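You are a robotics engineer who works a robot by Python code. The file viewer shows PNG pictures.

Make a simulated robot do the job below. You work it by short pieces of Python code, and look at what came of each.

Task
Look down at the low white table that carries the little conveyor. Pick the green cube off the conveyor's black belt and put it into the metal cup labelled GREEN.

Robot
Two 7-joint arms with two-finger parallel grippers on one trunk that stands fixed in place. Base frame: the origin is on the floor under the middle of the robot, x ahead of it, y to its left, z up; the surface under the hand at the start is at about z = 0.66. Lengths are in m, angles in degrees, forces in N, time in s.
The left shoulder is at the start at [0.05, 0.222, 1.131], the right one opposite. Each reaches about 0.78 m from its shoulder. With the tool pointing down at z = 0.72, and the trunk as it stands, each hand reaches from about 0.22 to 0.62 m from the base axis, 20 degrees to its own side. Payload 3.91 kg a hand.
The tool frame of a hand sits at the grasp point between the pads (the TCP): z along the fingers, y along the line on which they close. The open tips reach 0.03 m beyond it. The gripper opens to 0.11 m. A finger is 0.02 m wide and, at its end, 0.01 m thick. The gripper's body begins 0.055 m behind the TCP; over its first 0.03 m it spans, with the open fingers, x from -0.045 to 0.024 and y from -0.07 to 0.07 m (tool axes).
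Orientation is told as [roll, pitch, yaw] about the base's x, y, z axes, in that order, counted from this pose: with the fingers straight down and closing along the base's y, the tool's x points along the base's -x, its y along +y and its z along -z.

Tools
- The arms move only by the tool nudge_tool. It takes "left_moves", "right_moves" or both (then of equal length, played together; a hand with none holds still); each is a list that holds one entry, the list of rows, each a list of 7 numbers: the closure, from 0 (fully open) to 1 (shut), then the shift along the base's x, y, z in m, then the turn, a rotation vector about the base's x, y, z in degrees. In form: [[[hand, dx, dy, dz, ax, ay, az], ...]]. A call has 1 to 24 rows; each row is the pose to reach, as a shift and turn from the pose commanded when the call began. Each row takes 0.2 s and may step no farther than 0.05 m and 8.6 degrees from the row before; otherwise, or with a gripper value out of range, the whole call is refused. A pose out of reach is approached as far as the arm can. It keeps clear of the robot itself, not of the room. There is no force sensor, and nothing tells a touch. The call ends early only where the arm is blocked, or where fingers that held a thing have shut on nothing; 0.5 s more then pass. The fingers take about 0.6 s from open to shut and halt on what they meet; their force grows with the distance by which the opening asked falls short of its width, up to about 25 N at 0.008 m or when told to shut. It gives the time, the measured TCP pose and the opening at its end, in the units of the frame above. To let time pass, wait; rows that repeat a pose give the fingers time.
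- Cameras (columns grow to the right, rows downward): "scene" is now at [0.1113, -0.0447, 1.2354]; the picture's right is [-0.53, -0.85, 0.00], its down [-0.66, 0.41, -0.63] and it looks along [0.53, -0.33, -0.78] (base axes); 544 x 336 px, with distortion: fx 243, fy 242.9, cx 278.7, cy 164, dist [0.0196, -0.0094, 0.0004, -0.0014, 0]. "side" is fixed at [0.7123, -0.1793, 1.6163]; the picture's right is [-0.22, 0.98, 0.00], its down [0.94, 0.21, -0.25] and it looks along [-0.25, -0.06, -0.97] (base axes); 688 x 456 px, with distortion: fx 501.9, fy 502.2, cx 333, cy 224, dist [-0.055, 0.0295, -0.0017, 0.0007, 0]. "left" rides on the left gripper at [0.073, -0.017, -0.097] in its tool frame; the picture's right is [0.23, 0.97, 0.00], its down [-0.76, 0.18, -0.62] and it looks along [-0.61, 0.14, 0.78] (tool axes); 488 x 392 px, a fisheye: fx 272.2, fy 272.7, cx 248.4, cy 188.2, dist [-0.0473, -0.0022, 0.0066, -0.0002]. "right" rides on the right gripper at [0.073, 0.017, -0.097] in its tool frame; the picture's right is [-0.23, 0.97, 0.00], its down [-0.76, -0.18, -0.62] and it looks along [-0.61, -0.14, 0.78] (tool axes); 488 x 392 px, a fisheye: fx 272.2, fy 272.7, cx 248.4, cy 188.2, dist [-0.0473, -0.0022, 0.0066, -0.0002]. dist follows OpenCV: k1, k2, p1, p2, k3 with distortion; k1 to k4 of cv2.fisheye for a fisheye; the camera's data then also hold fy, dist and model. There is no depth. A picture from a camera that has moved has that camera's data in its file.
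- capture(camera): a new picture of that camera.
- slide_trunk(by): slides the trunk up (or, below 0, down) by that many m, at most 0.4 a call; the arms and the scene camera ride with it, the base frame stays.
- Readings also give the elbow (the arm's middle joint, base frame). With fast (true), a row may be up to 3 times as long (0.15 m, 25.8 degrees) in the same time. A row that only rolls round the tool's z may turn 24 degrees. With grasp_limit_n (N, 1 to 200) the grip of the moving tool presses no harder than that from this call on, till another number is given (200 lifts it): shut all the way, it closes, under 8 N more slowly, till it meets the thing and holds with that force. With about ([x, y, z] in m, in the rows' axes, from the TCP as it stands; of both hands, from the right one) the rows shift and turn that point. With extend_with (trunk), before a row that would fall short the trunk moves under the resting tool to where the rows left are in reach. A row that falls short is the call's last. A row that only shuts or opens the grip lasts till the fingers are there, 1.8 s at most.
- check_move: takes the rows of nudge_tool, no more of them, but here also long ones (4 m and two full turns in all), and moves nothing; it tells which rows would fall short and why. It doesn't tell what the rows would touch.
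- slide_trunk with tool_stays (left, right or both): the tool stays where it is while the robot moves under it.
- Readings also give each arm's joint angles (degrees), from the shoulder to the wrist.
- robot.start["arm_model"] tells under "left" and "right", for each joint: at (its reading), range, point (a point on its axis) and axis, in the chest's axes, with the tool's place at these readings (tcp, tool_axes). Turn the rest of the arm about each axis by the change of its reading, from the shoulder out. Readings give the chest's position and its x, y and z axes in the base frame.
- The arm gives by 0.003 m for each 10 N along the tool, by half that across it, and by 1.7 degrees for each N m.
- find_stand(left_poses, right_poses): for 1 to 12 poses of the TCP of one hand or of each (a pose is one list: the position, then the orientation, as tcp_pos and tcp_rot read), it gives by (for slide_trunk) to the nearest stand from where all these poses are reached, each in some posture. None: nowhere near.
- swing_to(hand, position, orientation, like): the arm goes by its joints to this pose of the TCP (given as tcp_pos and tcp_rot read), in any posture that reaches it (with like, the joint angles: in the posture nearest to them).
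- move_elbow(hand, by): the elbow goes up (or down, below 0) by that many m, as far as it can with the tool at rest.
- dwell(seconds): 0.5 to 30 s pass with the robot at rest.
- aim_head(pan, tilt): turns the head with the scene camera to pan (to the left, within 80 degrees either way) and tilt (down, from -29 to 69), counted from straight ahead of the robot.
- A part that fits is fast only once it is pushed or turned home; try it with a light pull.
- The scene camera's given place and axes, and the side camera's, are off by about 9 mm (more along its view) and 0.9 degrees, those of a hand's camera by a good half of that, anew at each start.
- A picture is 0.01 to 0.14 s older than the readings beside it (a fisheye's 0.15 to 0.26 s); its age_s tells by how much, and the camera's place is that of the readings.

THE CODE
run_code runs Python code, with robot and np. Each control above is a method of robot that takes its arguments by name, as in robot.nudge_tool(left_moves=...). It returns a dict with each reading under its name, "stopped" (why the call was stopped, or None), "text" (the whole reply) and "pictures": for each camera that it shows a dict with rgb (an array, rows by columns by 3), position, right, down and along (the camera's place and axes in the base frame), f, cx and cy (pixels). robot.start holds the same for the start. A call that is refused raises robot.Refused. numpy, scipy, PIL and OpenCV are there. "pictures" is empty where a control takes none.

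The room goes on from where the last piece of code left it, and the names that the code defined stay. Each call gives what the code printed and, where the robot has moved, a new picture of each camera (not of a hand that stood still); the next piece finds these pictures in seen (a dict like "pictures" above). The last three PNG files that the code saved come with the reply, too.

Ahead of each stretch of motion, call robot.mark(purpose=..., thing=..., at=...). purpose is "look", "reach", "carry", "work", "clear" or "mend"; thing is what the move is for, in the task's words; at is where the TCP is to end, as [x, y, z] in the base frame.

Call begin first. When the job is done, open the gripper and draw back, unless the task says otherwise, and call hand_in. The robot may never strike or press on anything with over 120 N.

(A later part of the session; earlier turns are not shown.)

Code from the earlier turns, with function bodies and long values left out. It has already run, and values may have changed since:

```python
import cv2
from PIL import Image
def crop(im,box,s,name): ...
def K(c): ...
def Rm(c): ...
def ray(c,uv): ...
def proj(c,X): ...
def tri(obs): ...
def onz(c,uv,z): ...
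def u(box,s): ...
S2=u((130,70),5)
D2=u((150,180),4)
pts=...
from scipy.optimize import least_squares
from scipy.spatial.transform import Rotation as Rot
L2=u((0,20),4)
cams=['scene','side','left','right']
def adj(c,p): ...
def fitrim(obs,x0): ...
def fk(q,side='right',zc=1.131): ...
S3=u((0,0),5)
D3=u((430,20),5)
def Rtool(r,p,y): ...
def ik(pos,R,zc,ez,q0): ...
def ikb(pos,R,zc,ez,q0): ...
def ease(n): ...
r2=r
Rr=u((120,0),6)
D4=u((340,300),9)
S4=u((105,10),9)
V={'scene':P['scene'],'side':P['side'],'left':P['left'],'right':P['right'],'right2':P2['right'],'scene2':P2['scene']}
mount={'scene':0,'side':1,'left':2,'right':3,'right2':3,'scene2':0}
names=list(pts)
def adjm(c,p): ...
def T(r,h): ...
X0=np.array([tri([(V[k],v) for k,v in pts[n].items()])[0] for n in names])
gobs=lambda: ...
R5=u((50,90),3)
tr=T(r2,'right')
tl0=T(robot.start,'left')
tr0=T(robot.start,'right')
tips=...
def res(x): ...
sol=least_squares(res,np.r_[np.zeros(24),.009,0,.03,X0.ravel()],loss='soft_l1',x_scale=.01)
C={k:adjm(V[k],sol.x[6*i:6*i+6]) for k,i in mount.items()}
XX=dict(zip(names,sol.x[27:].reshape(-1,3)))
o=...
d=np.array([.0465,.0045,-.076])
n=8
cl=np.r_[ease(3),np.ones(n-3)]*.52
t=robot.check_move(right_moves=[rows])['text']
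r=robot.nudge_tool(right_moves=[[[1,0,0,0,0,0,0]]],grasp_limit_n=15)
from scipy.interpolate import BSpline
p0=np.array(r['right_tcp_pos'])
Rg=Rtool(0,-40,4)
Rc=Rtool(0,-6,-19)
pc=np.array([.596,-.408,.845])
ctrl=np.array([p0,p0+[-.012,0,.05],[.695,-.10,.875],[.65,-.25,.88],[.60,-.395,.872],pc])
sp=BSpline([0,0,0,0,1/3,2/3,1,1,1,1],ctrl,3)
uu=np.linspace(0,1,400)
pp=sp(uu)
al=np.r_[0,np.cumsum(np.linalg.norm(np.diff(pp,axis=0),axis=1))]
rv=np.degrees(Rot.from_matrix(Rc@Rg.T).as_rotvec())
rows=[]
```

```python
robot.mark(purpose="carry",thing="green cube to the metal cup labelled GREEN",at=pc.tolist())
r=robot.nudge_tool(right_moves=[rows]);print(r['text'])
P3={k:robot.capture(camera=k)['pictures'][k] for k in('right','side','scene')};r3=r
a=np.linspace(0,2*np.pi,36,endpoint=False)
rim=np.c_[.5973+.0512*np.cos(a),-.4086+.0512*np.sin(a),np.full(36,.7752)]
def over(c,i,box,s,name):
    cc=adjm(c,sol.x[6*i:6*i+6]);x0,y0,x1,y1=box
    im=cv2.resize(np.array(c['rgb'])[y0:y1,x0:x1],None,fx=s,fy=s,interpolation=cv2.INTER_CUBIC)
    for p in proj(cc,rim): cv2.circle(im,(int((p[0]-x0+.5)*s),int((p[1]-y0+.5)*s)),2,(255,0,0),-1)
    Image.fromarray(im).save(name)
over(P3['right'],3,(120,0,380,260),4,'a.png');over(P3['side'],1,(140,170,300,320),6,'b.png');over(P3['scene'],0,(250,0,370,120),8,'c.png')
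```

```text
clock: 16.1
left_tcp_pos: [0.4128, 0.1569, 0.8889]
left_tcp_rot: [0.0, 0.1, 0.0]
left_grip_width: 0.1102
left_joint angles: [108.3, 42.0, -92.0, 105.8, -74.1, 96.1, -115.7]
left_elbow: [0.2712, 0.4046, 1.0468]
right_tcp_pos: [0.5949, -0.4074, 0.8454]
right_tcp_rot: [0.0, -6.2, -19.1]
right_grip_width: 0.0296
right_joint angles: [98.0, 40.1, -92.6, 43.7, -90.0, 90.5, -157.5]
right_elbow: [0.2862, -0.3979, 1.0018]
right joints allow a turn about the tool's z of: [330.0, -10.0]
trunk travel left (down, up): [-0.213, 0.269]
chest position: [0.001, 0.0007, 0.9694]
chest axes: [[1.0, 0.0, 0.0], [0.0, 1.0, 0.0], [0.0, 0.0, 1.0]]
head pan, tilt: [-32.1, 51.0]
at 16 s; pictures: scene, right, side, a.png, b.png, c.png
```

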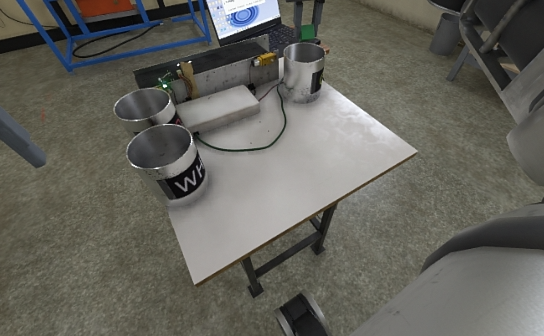

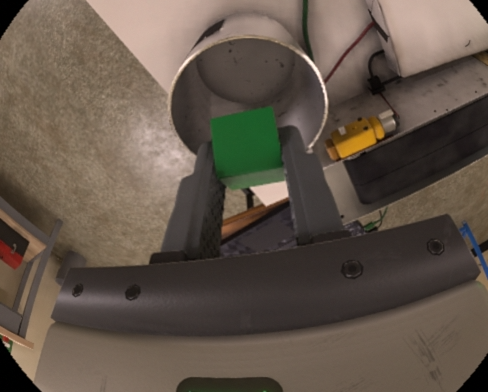

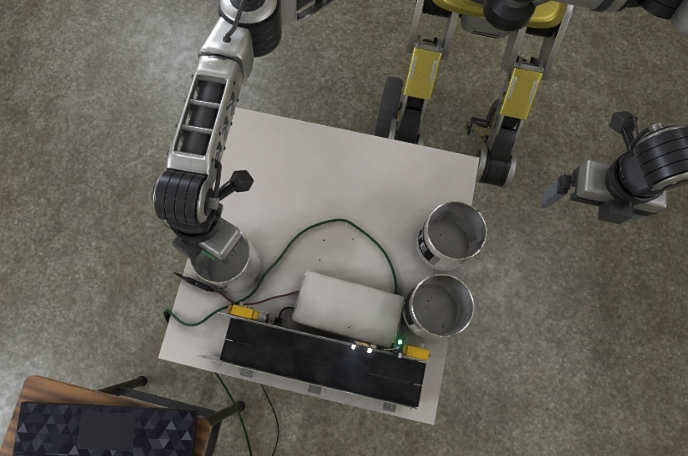

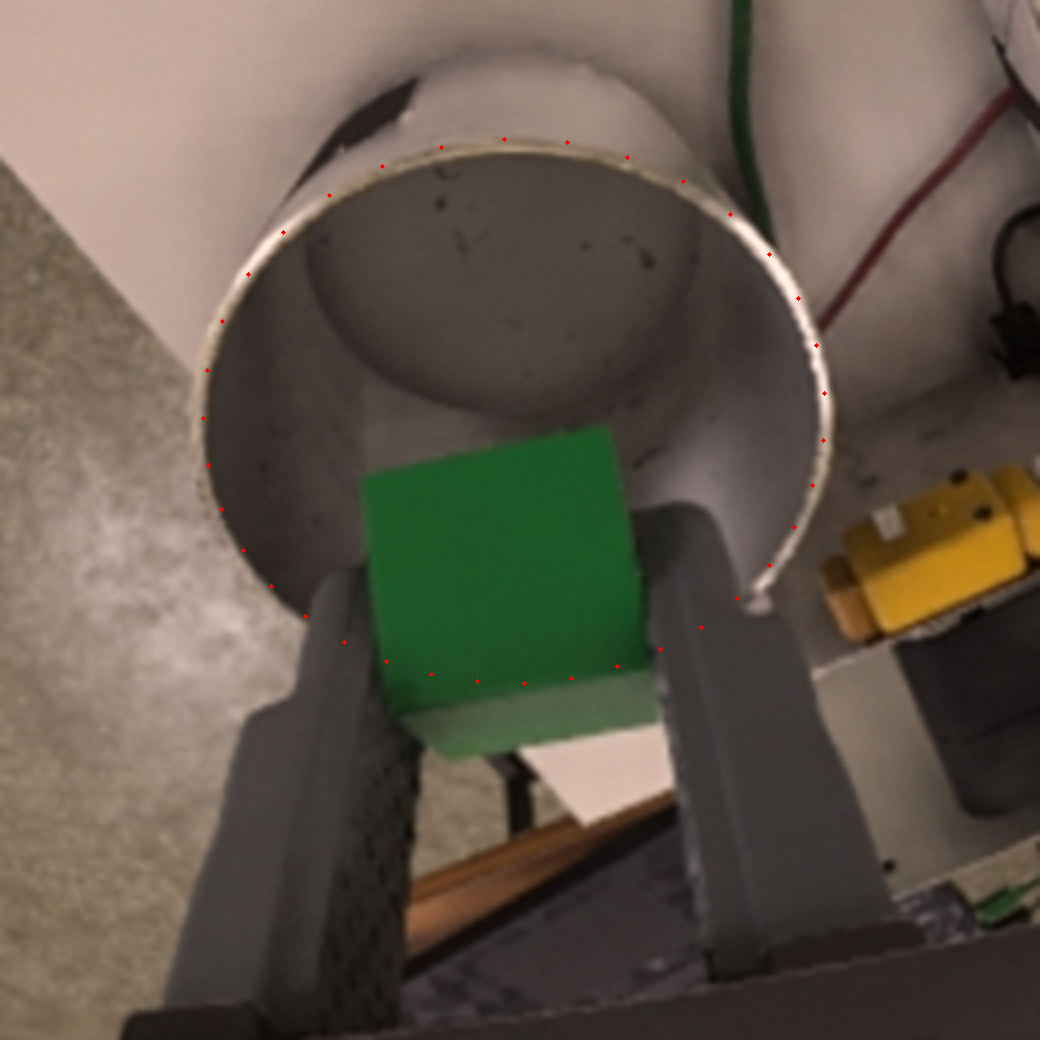

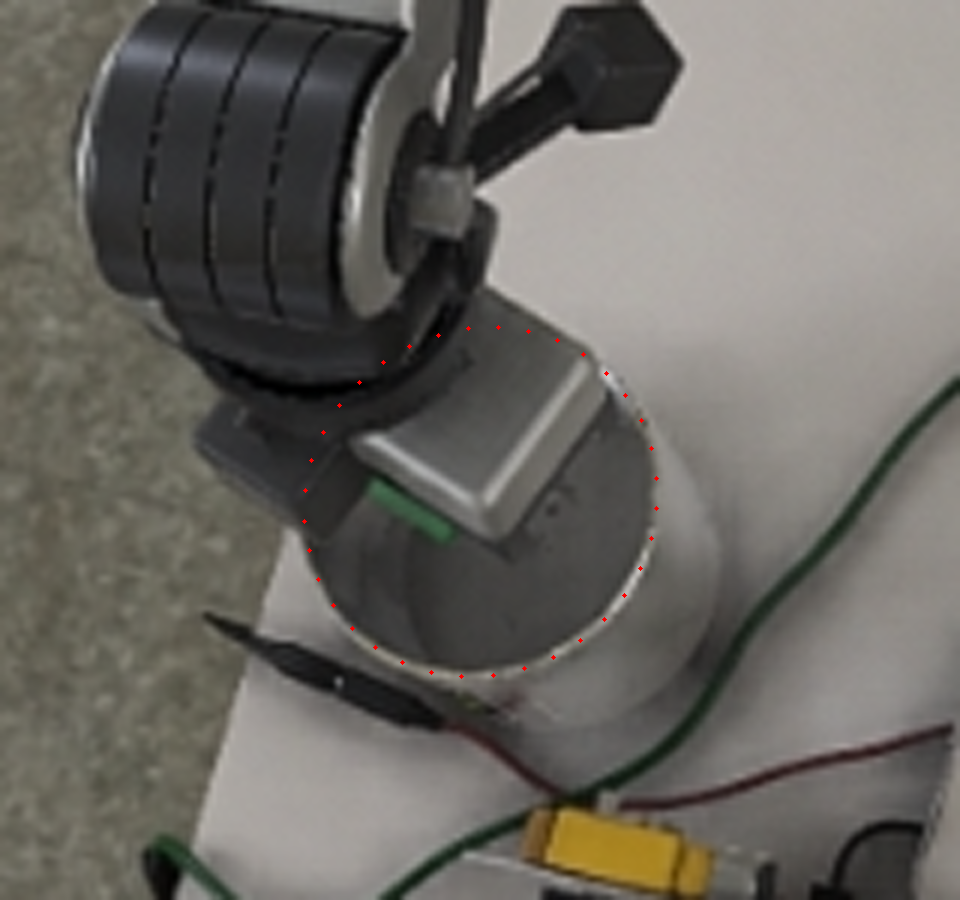

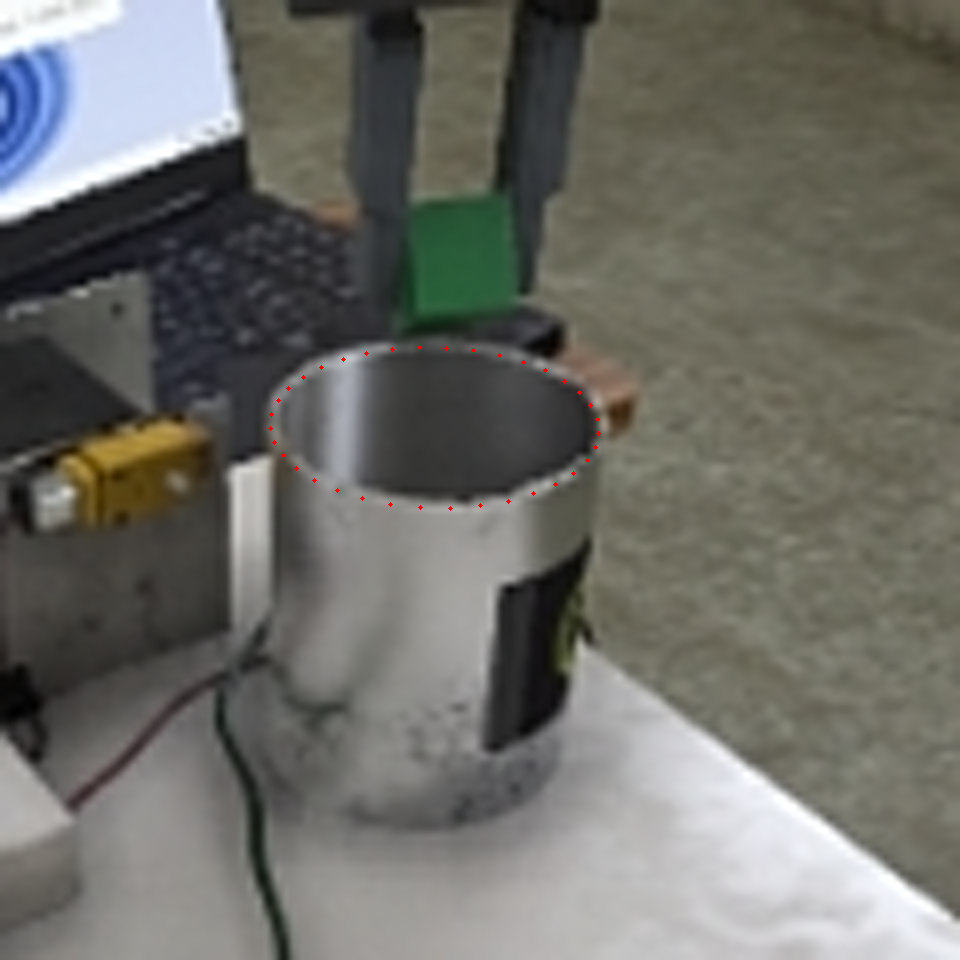

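```python
d=np.array([.003,-.001,-.111])
rows=[[1,*(d*s),0,0,0] for s in ease(8)]
robot.mark(purpose="carry",thing="green cube into the metal cup labelled GREEN",at=[.598,-.409,.734])
r=robot.nudge_tool(right_moves=[rows]);print(r['text'])
P4={k:robot.capture(camera=k)['pictures'][k] for k in('right','side','scene')}
over(P4['scene'],0,(250,0,370,120),8,'c.png')
```

```text
clock: 18.1
left_tcp_pos: [0.4129, 0.157, 0.8889]
left_tcp_rot: [0.0, 0.1, 0.0]
left_grip_width: 0.1102
left_joint angles: [108.3, 42.0, -92.0, 105.8, -74.1, 96.1, -115.7]
left_elbow: [0.2725, 0.4047, 1.0423]
right_tcp_pos: [0.5969, -0.4101, 0.7344]
right_tcp_rot: [0.0, -6.2, -19.1]
right_grip_width: 0.0296
right_joint angles: [86.1, 40.1, -92.9, 43.3, -90.5, 78.4, -157.4]
right_elbow: [0.2896, -0.3969, 0.9512]
right joints allow a turn about the tool's z of: [330.0, -10.0]
trunk travel left (down, up): [-0.213, 0.269]
chest position: [0.001, 0.0007, 0.9694]
chest axes: [[1.0, 0.0, 0.0], [0.0, 1.0, 0.0], [0.0, 0.0, 1.0]]
head pan, tilt: [-32.1, 51.0]
at 18 s; pictures: scene, right, side, c.png
```

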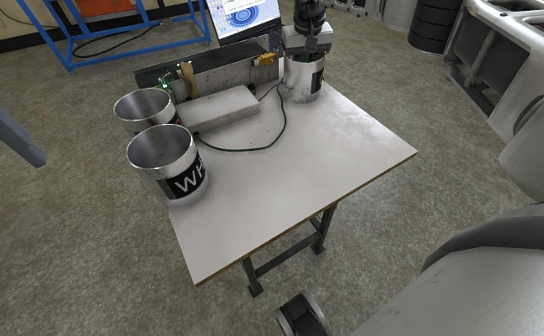

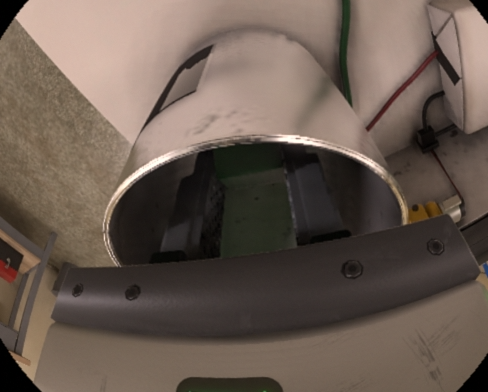

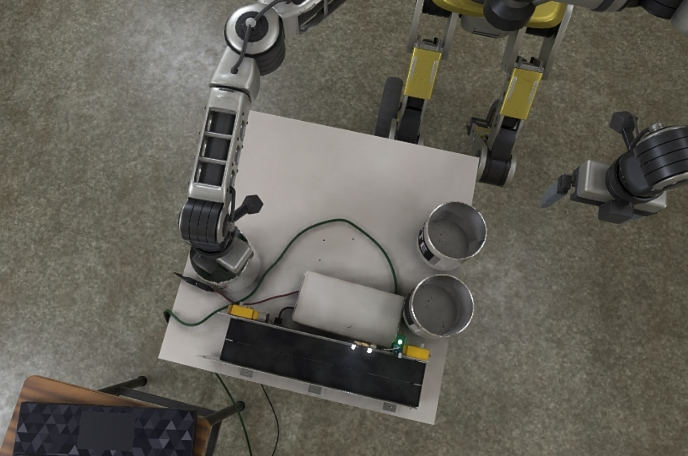

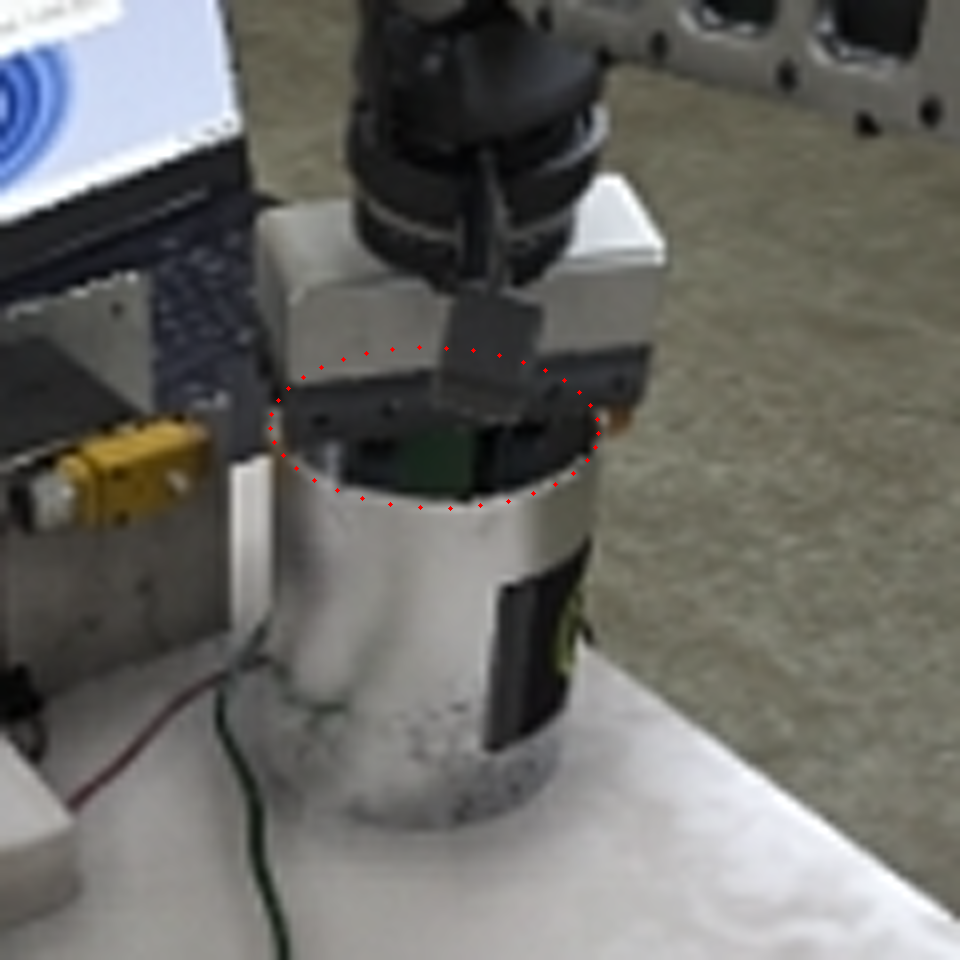

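```python
rows=[[.61,0,0,0,0,0,0]]+[[c,x,y,z,0,0,0] for c,x,y,z in[(.61,0,0,.008),(.61,-.001,0,.03),(.61,-.002,.001,.06),(.61,-.004,.001,.092),(.61,-.012,.004,.122),(.4,-.03,.01,.145),(.2,-.055,.018,.16),(0,-.075,.025,.168),(0,-.085,.028,.17)]]
t=robot.check_move(right_moves=[rows])['text'];print(t)
if 'every row' in t:
    robot.mark(purpose="clear",thing="green cube in the metal cup labelled GREEN",at=[.512,-.382,.904])
    r=robot.nudge_tool(right_moves=[rows]);print(r['text'])
    P5={k:robot.capture(camera=k)['pictures'][k] for k in('right','side','scene')}
    over(P5['side'],1,(150,180,500,430),4,'b.png')
```

```text
every row is in reach
clock: 21.3
left_tcp_pos: [0.4129, 0.1569, 0.8889]
left_tcp_rot: [0.0, 0.1, 0.0]
left_grip_width: 0.1102
left_joint angles: [108.3, 42.0, -92.0, 105.8, -74.1, 96.1, -115.6]
left_elbow: [0.2725, 0.4058, 1.0429]
right_tcp_pos: [0.5124, -0.3799, 0.9054]
right_tcp_rot: [0.1, -6.2, -19.2]
right_grip_width: 0.1096
right_joint angles: [106.5, 55.8, -91.3, 76.8, -87.7, 99.3, -140.1]
right_elbow: [0.2245, -0.457, 1.022]
right joints allow a turn about the tool's z of: [310.0, -30.0]
trunk travel left (down, up): [-0.213, 0.269]
chest position: [0.001, 0.0008, 0.9696]
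chest axes: [[1.0, 0.0, 0.0], [0.0, 1.0, -0.0001], [0.0, 0.0001, 1.0]]
head pan, tilt: [-32.1, 51.0]
at 21 s; pictures: scene, right, side, b.png
```

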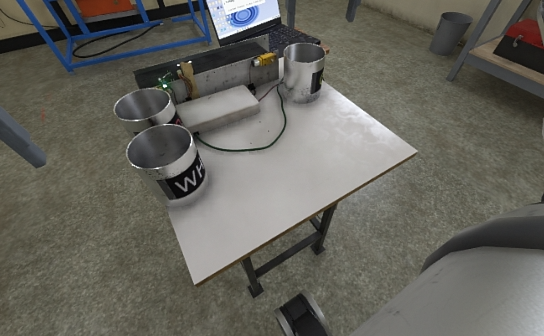

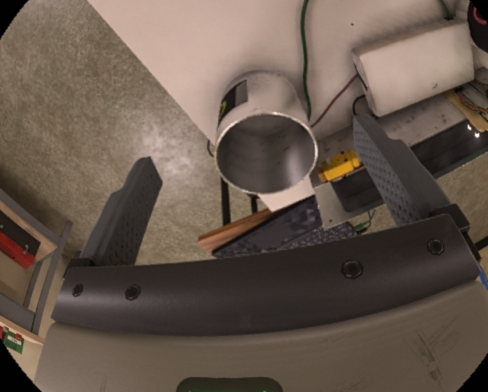

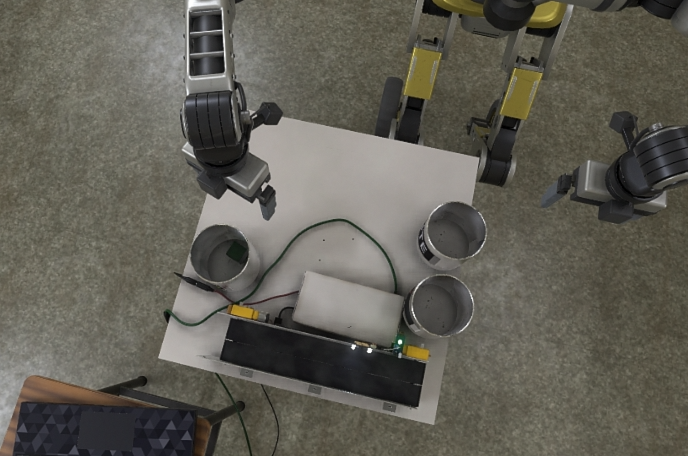

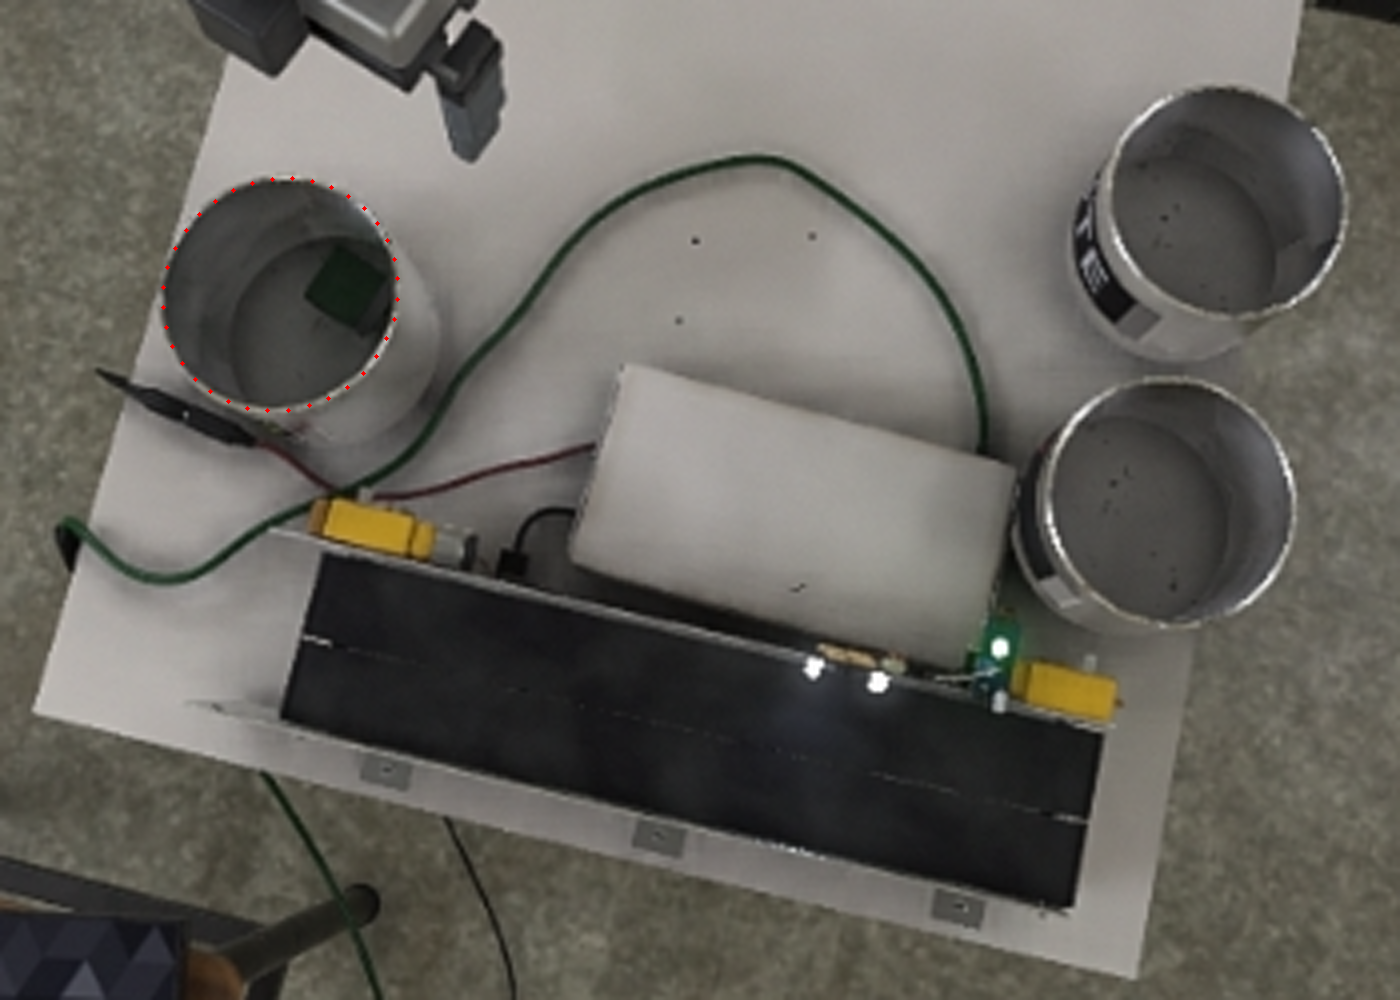

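Request:
hand_in()

```text
Handed in.
```

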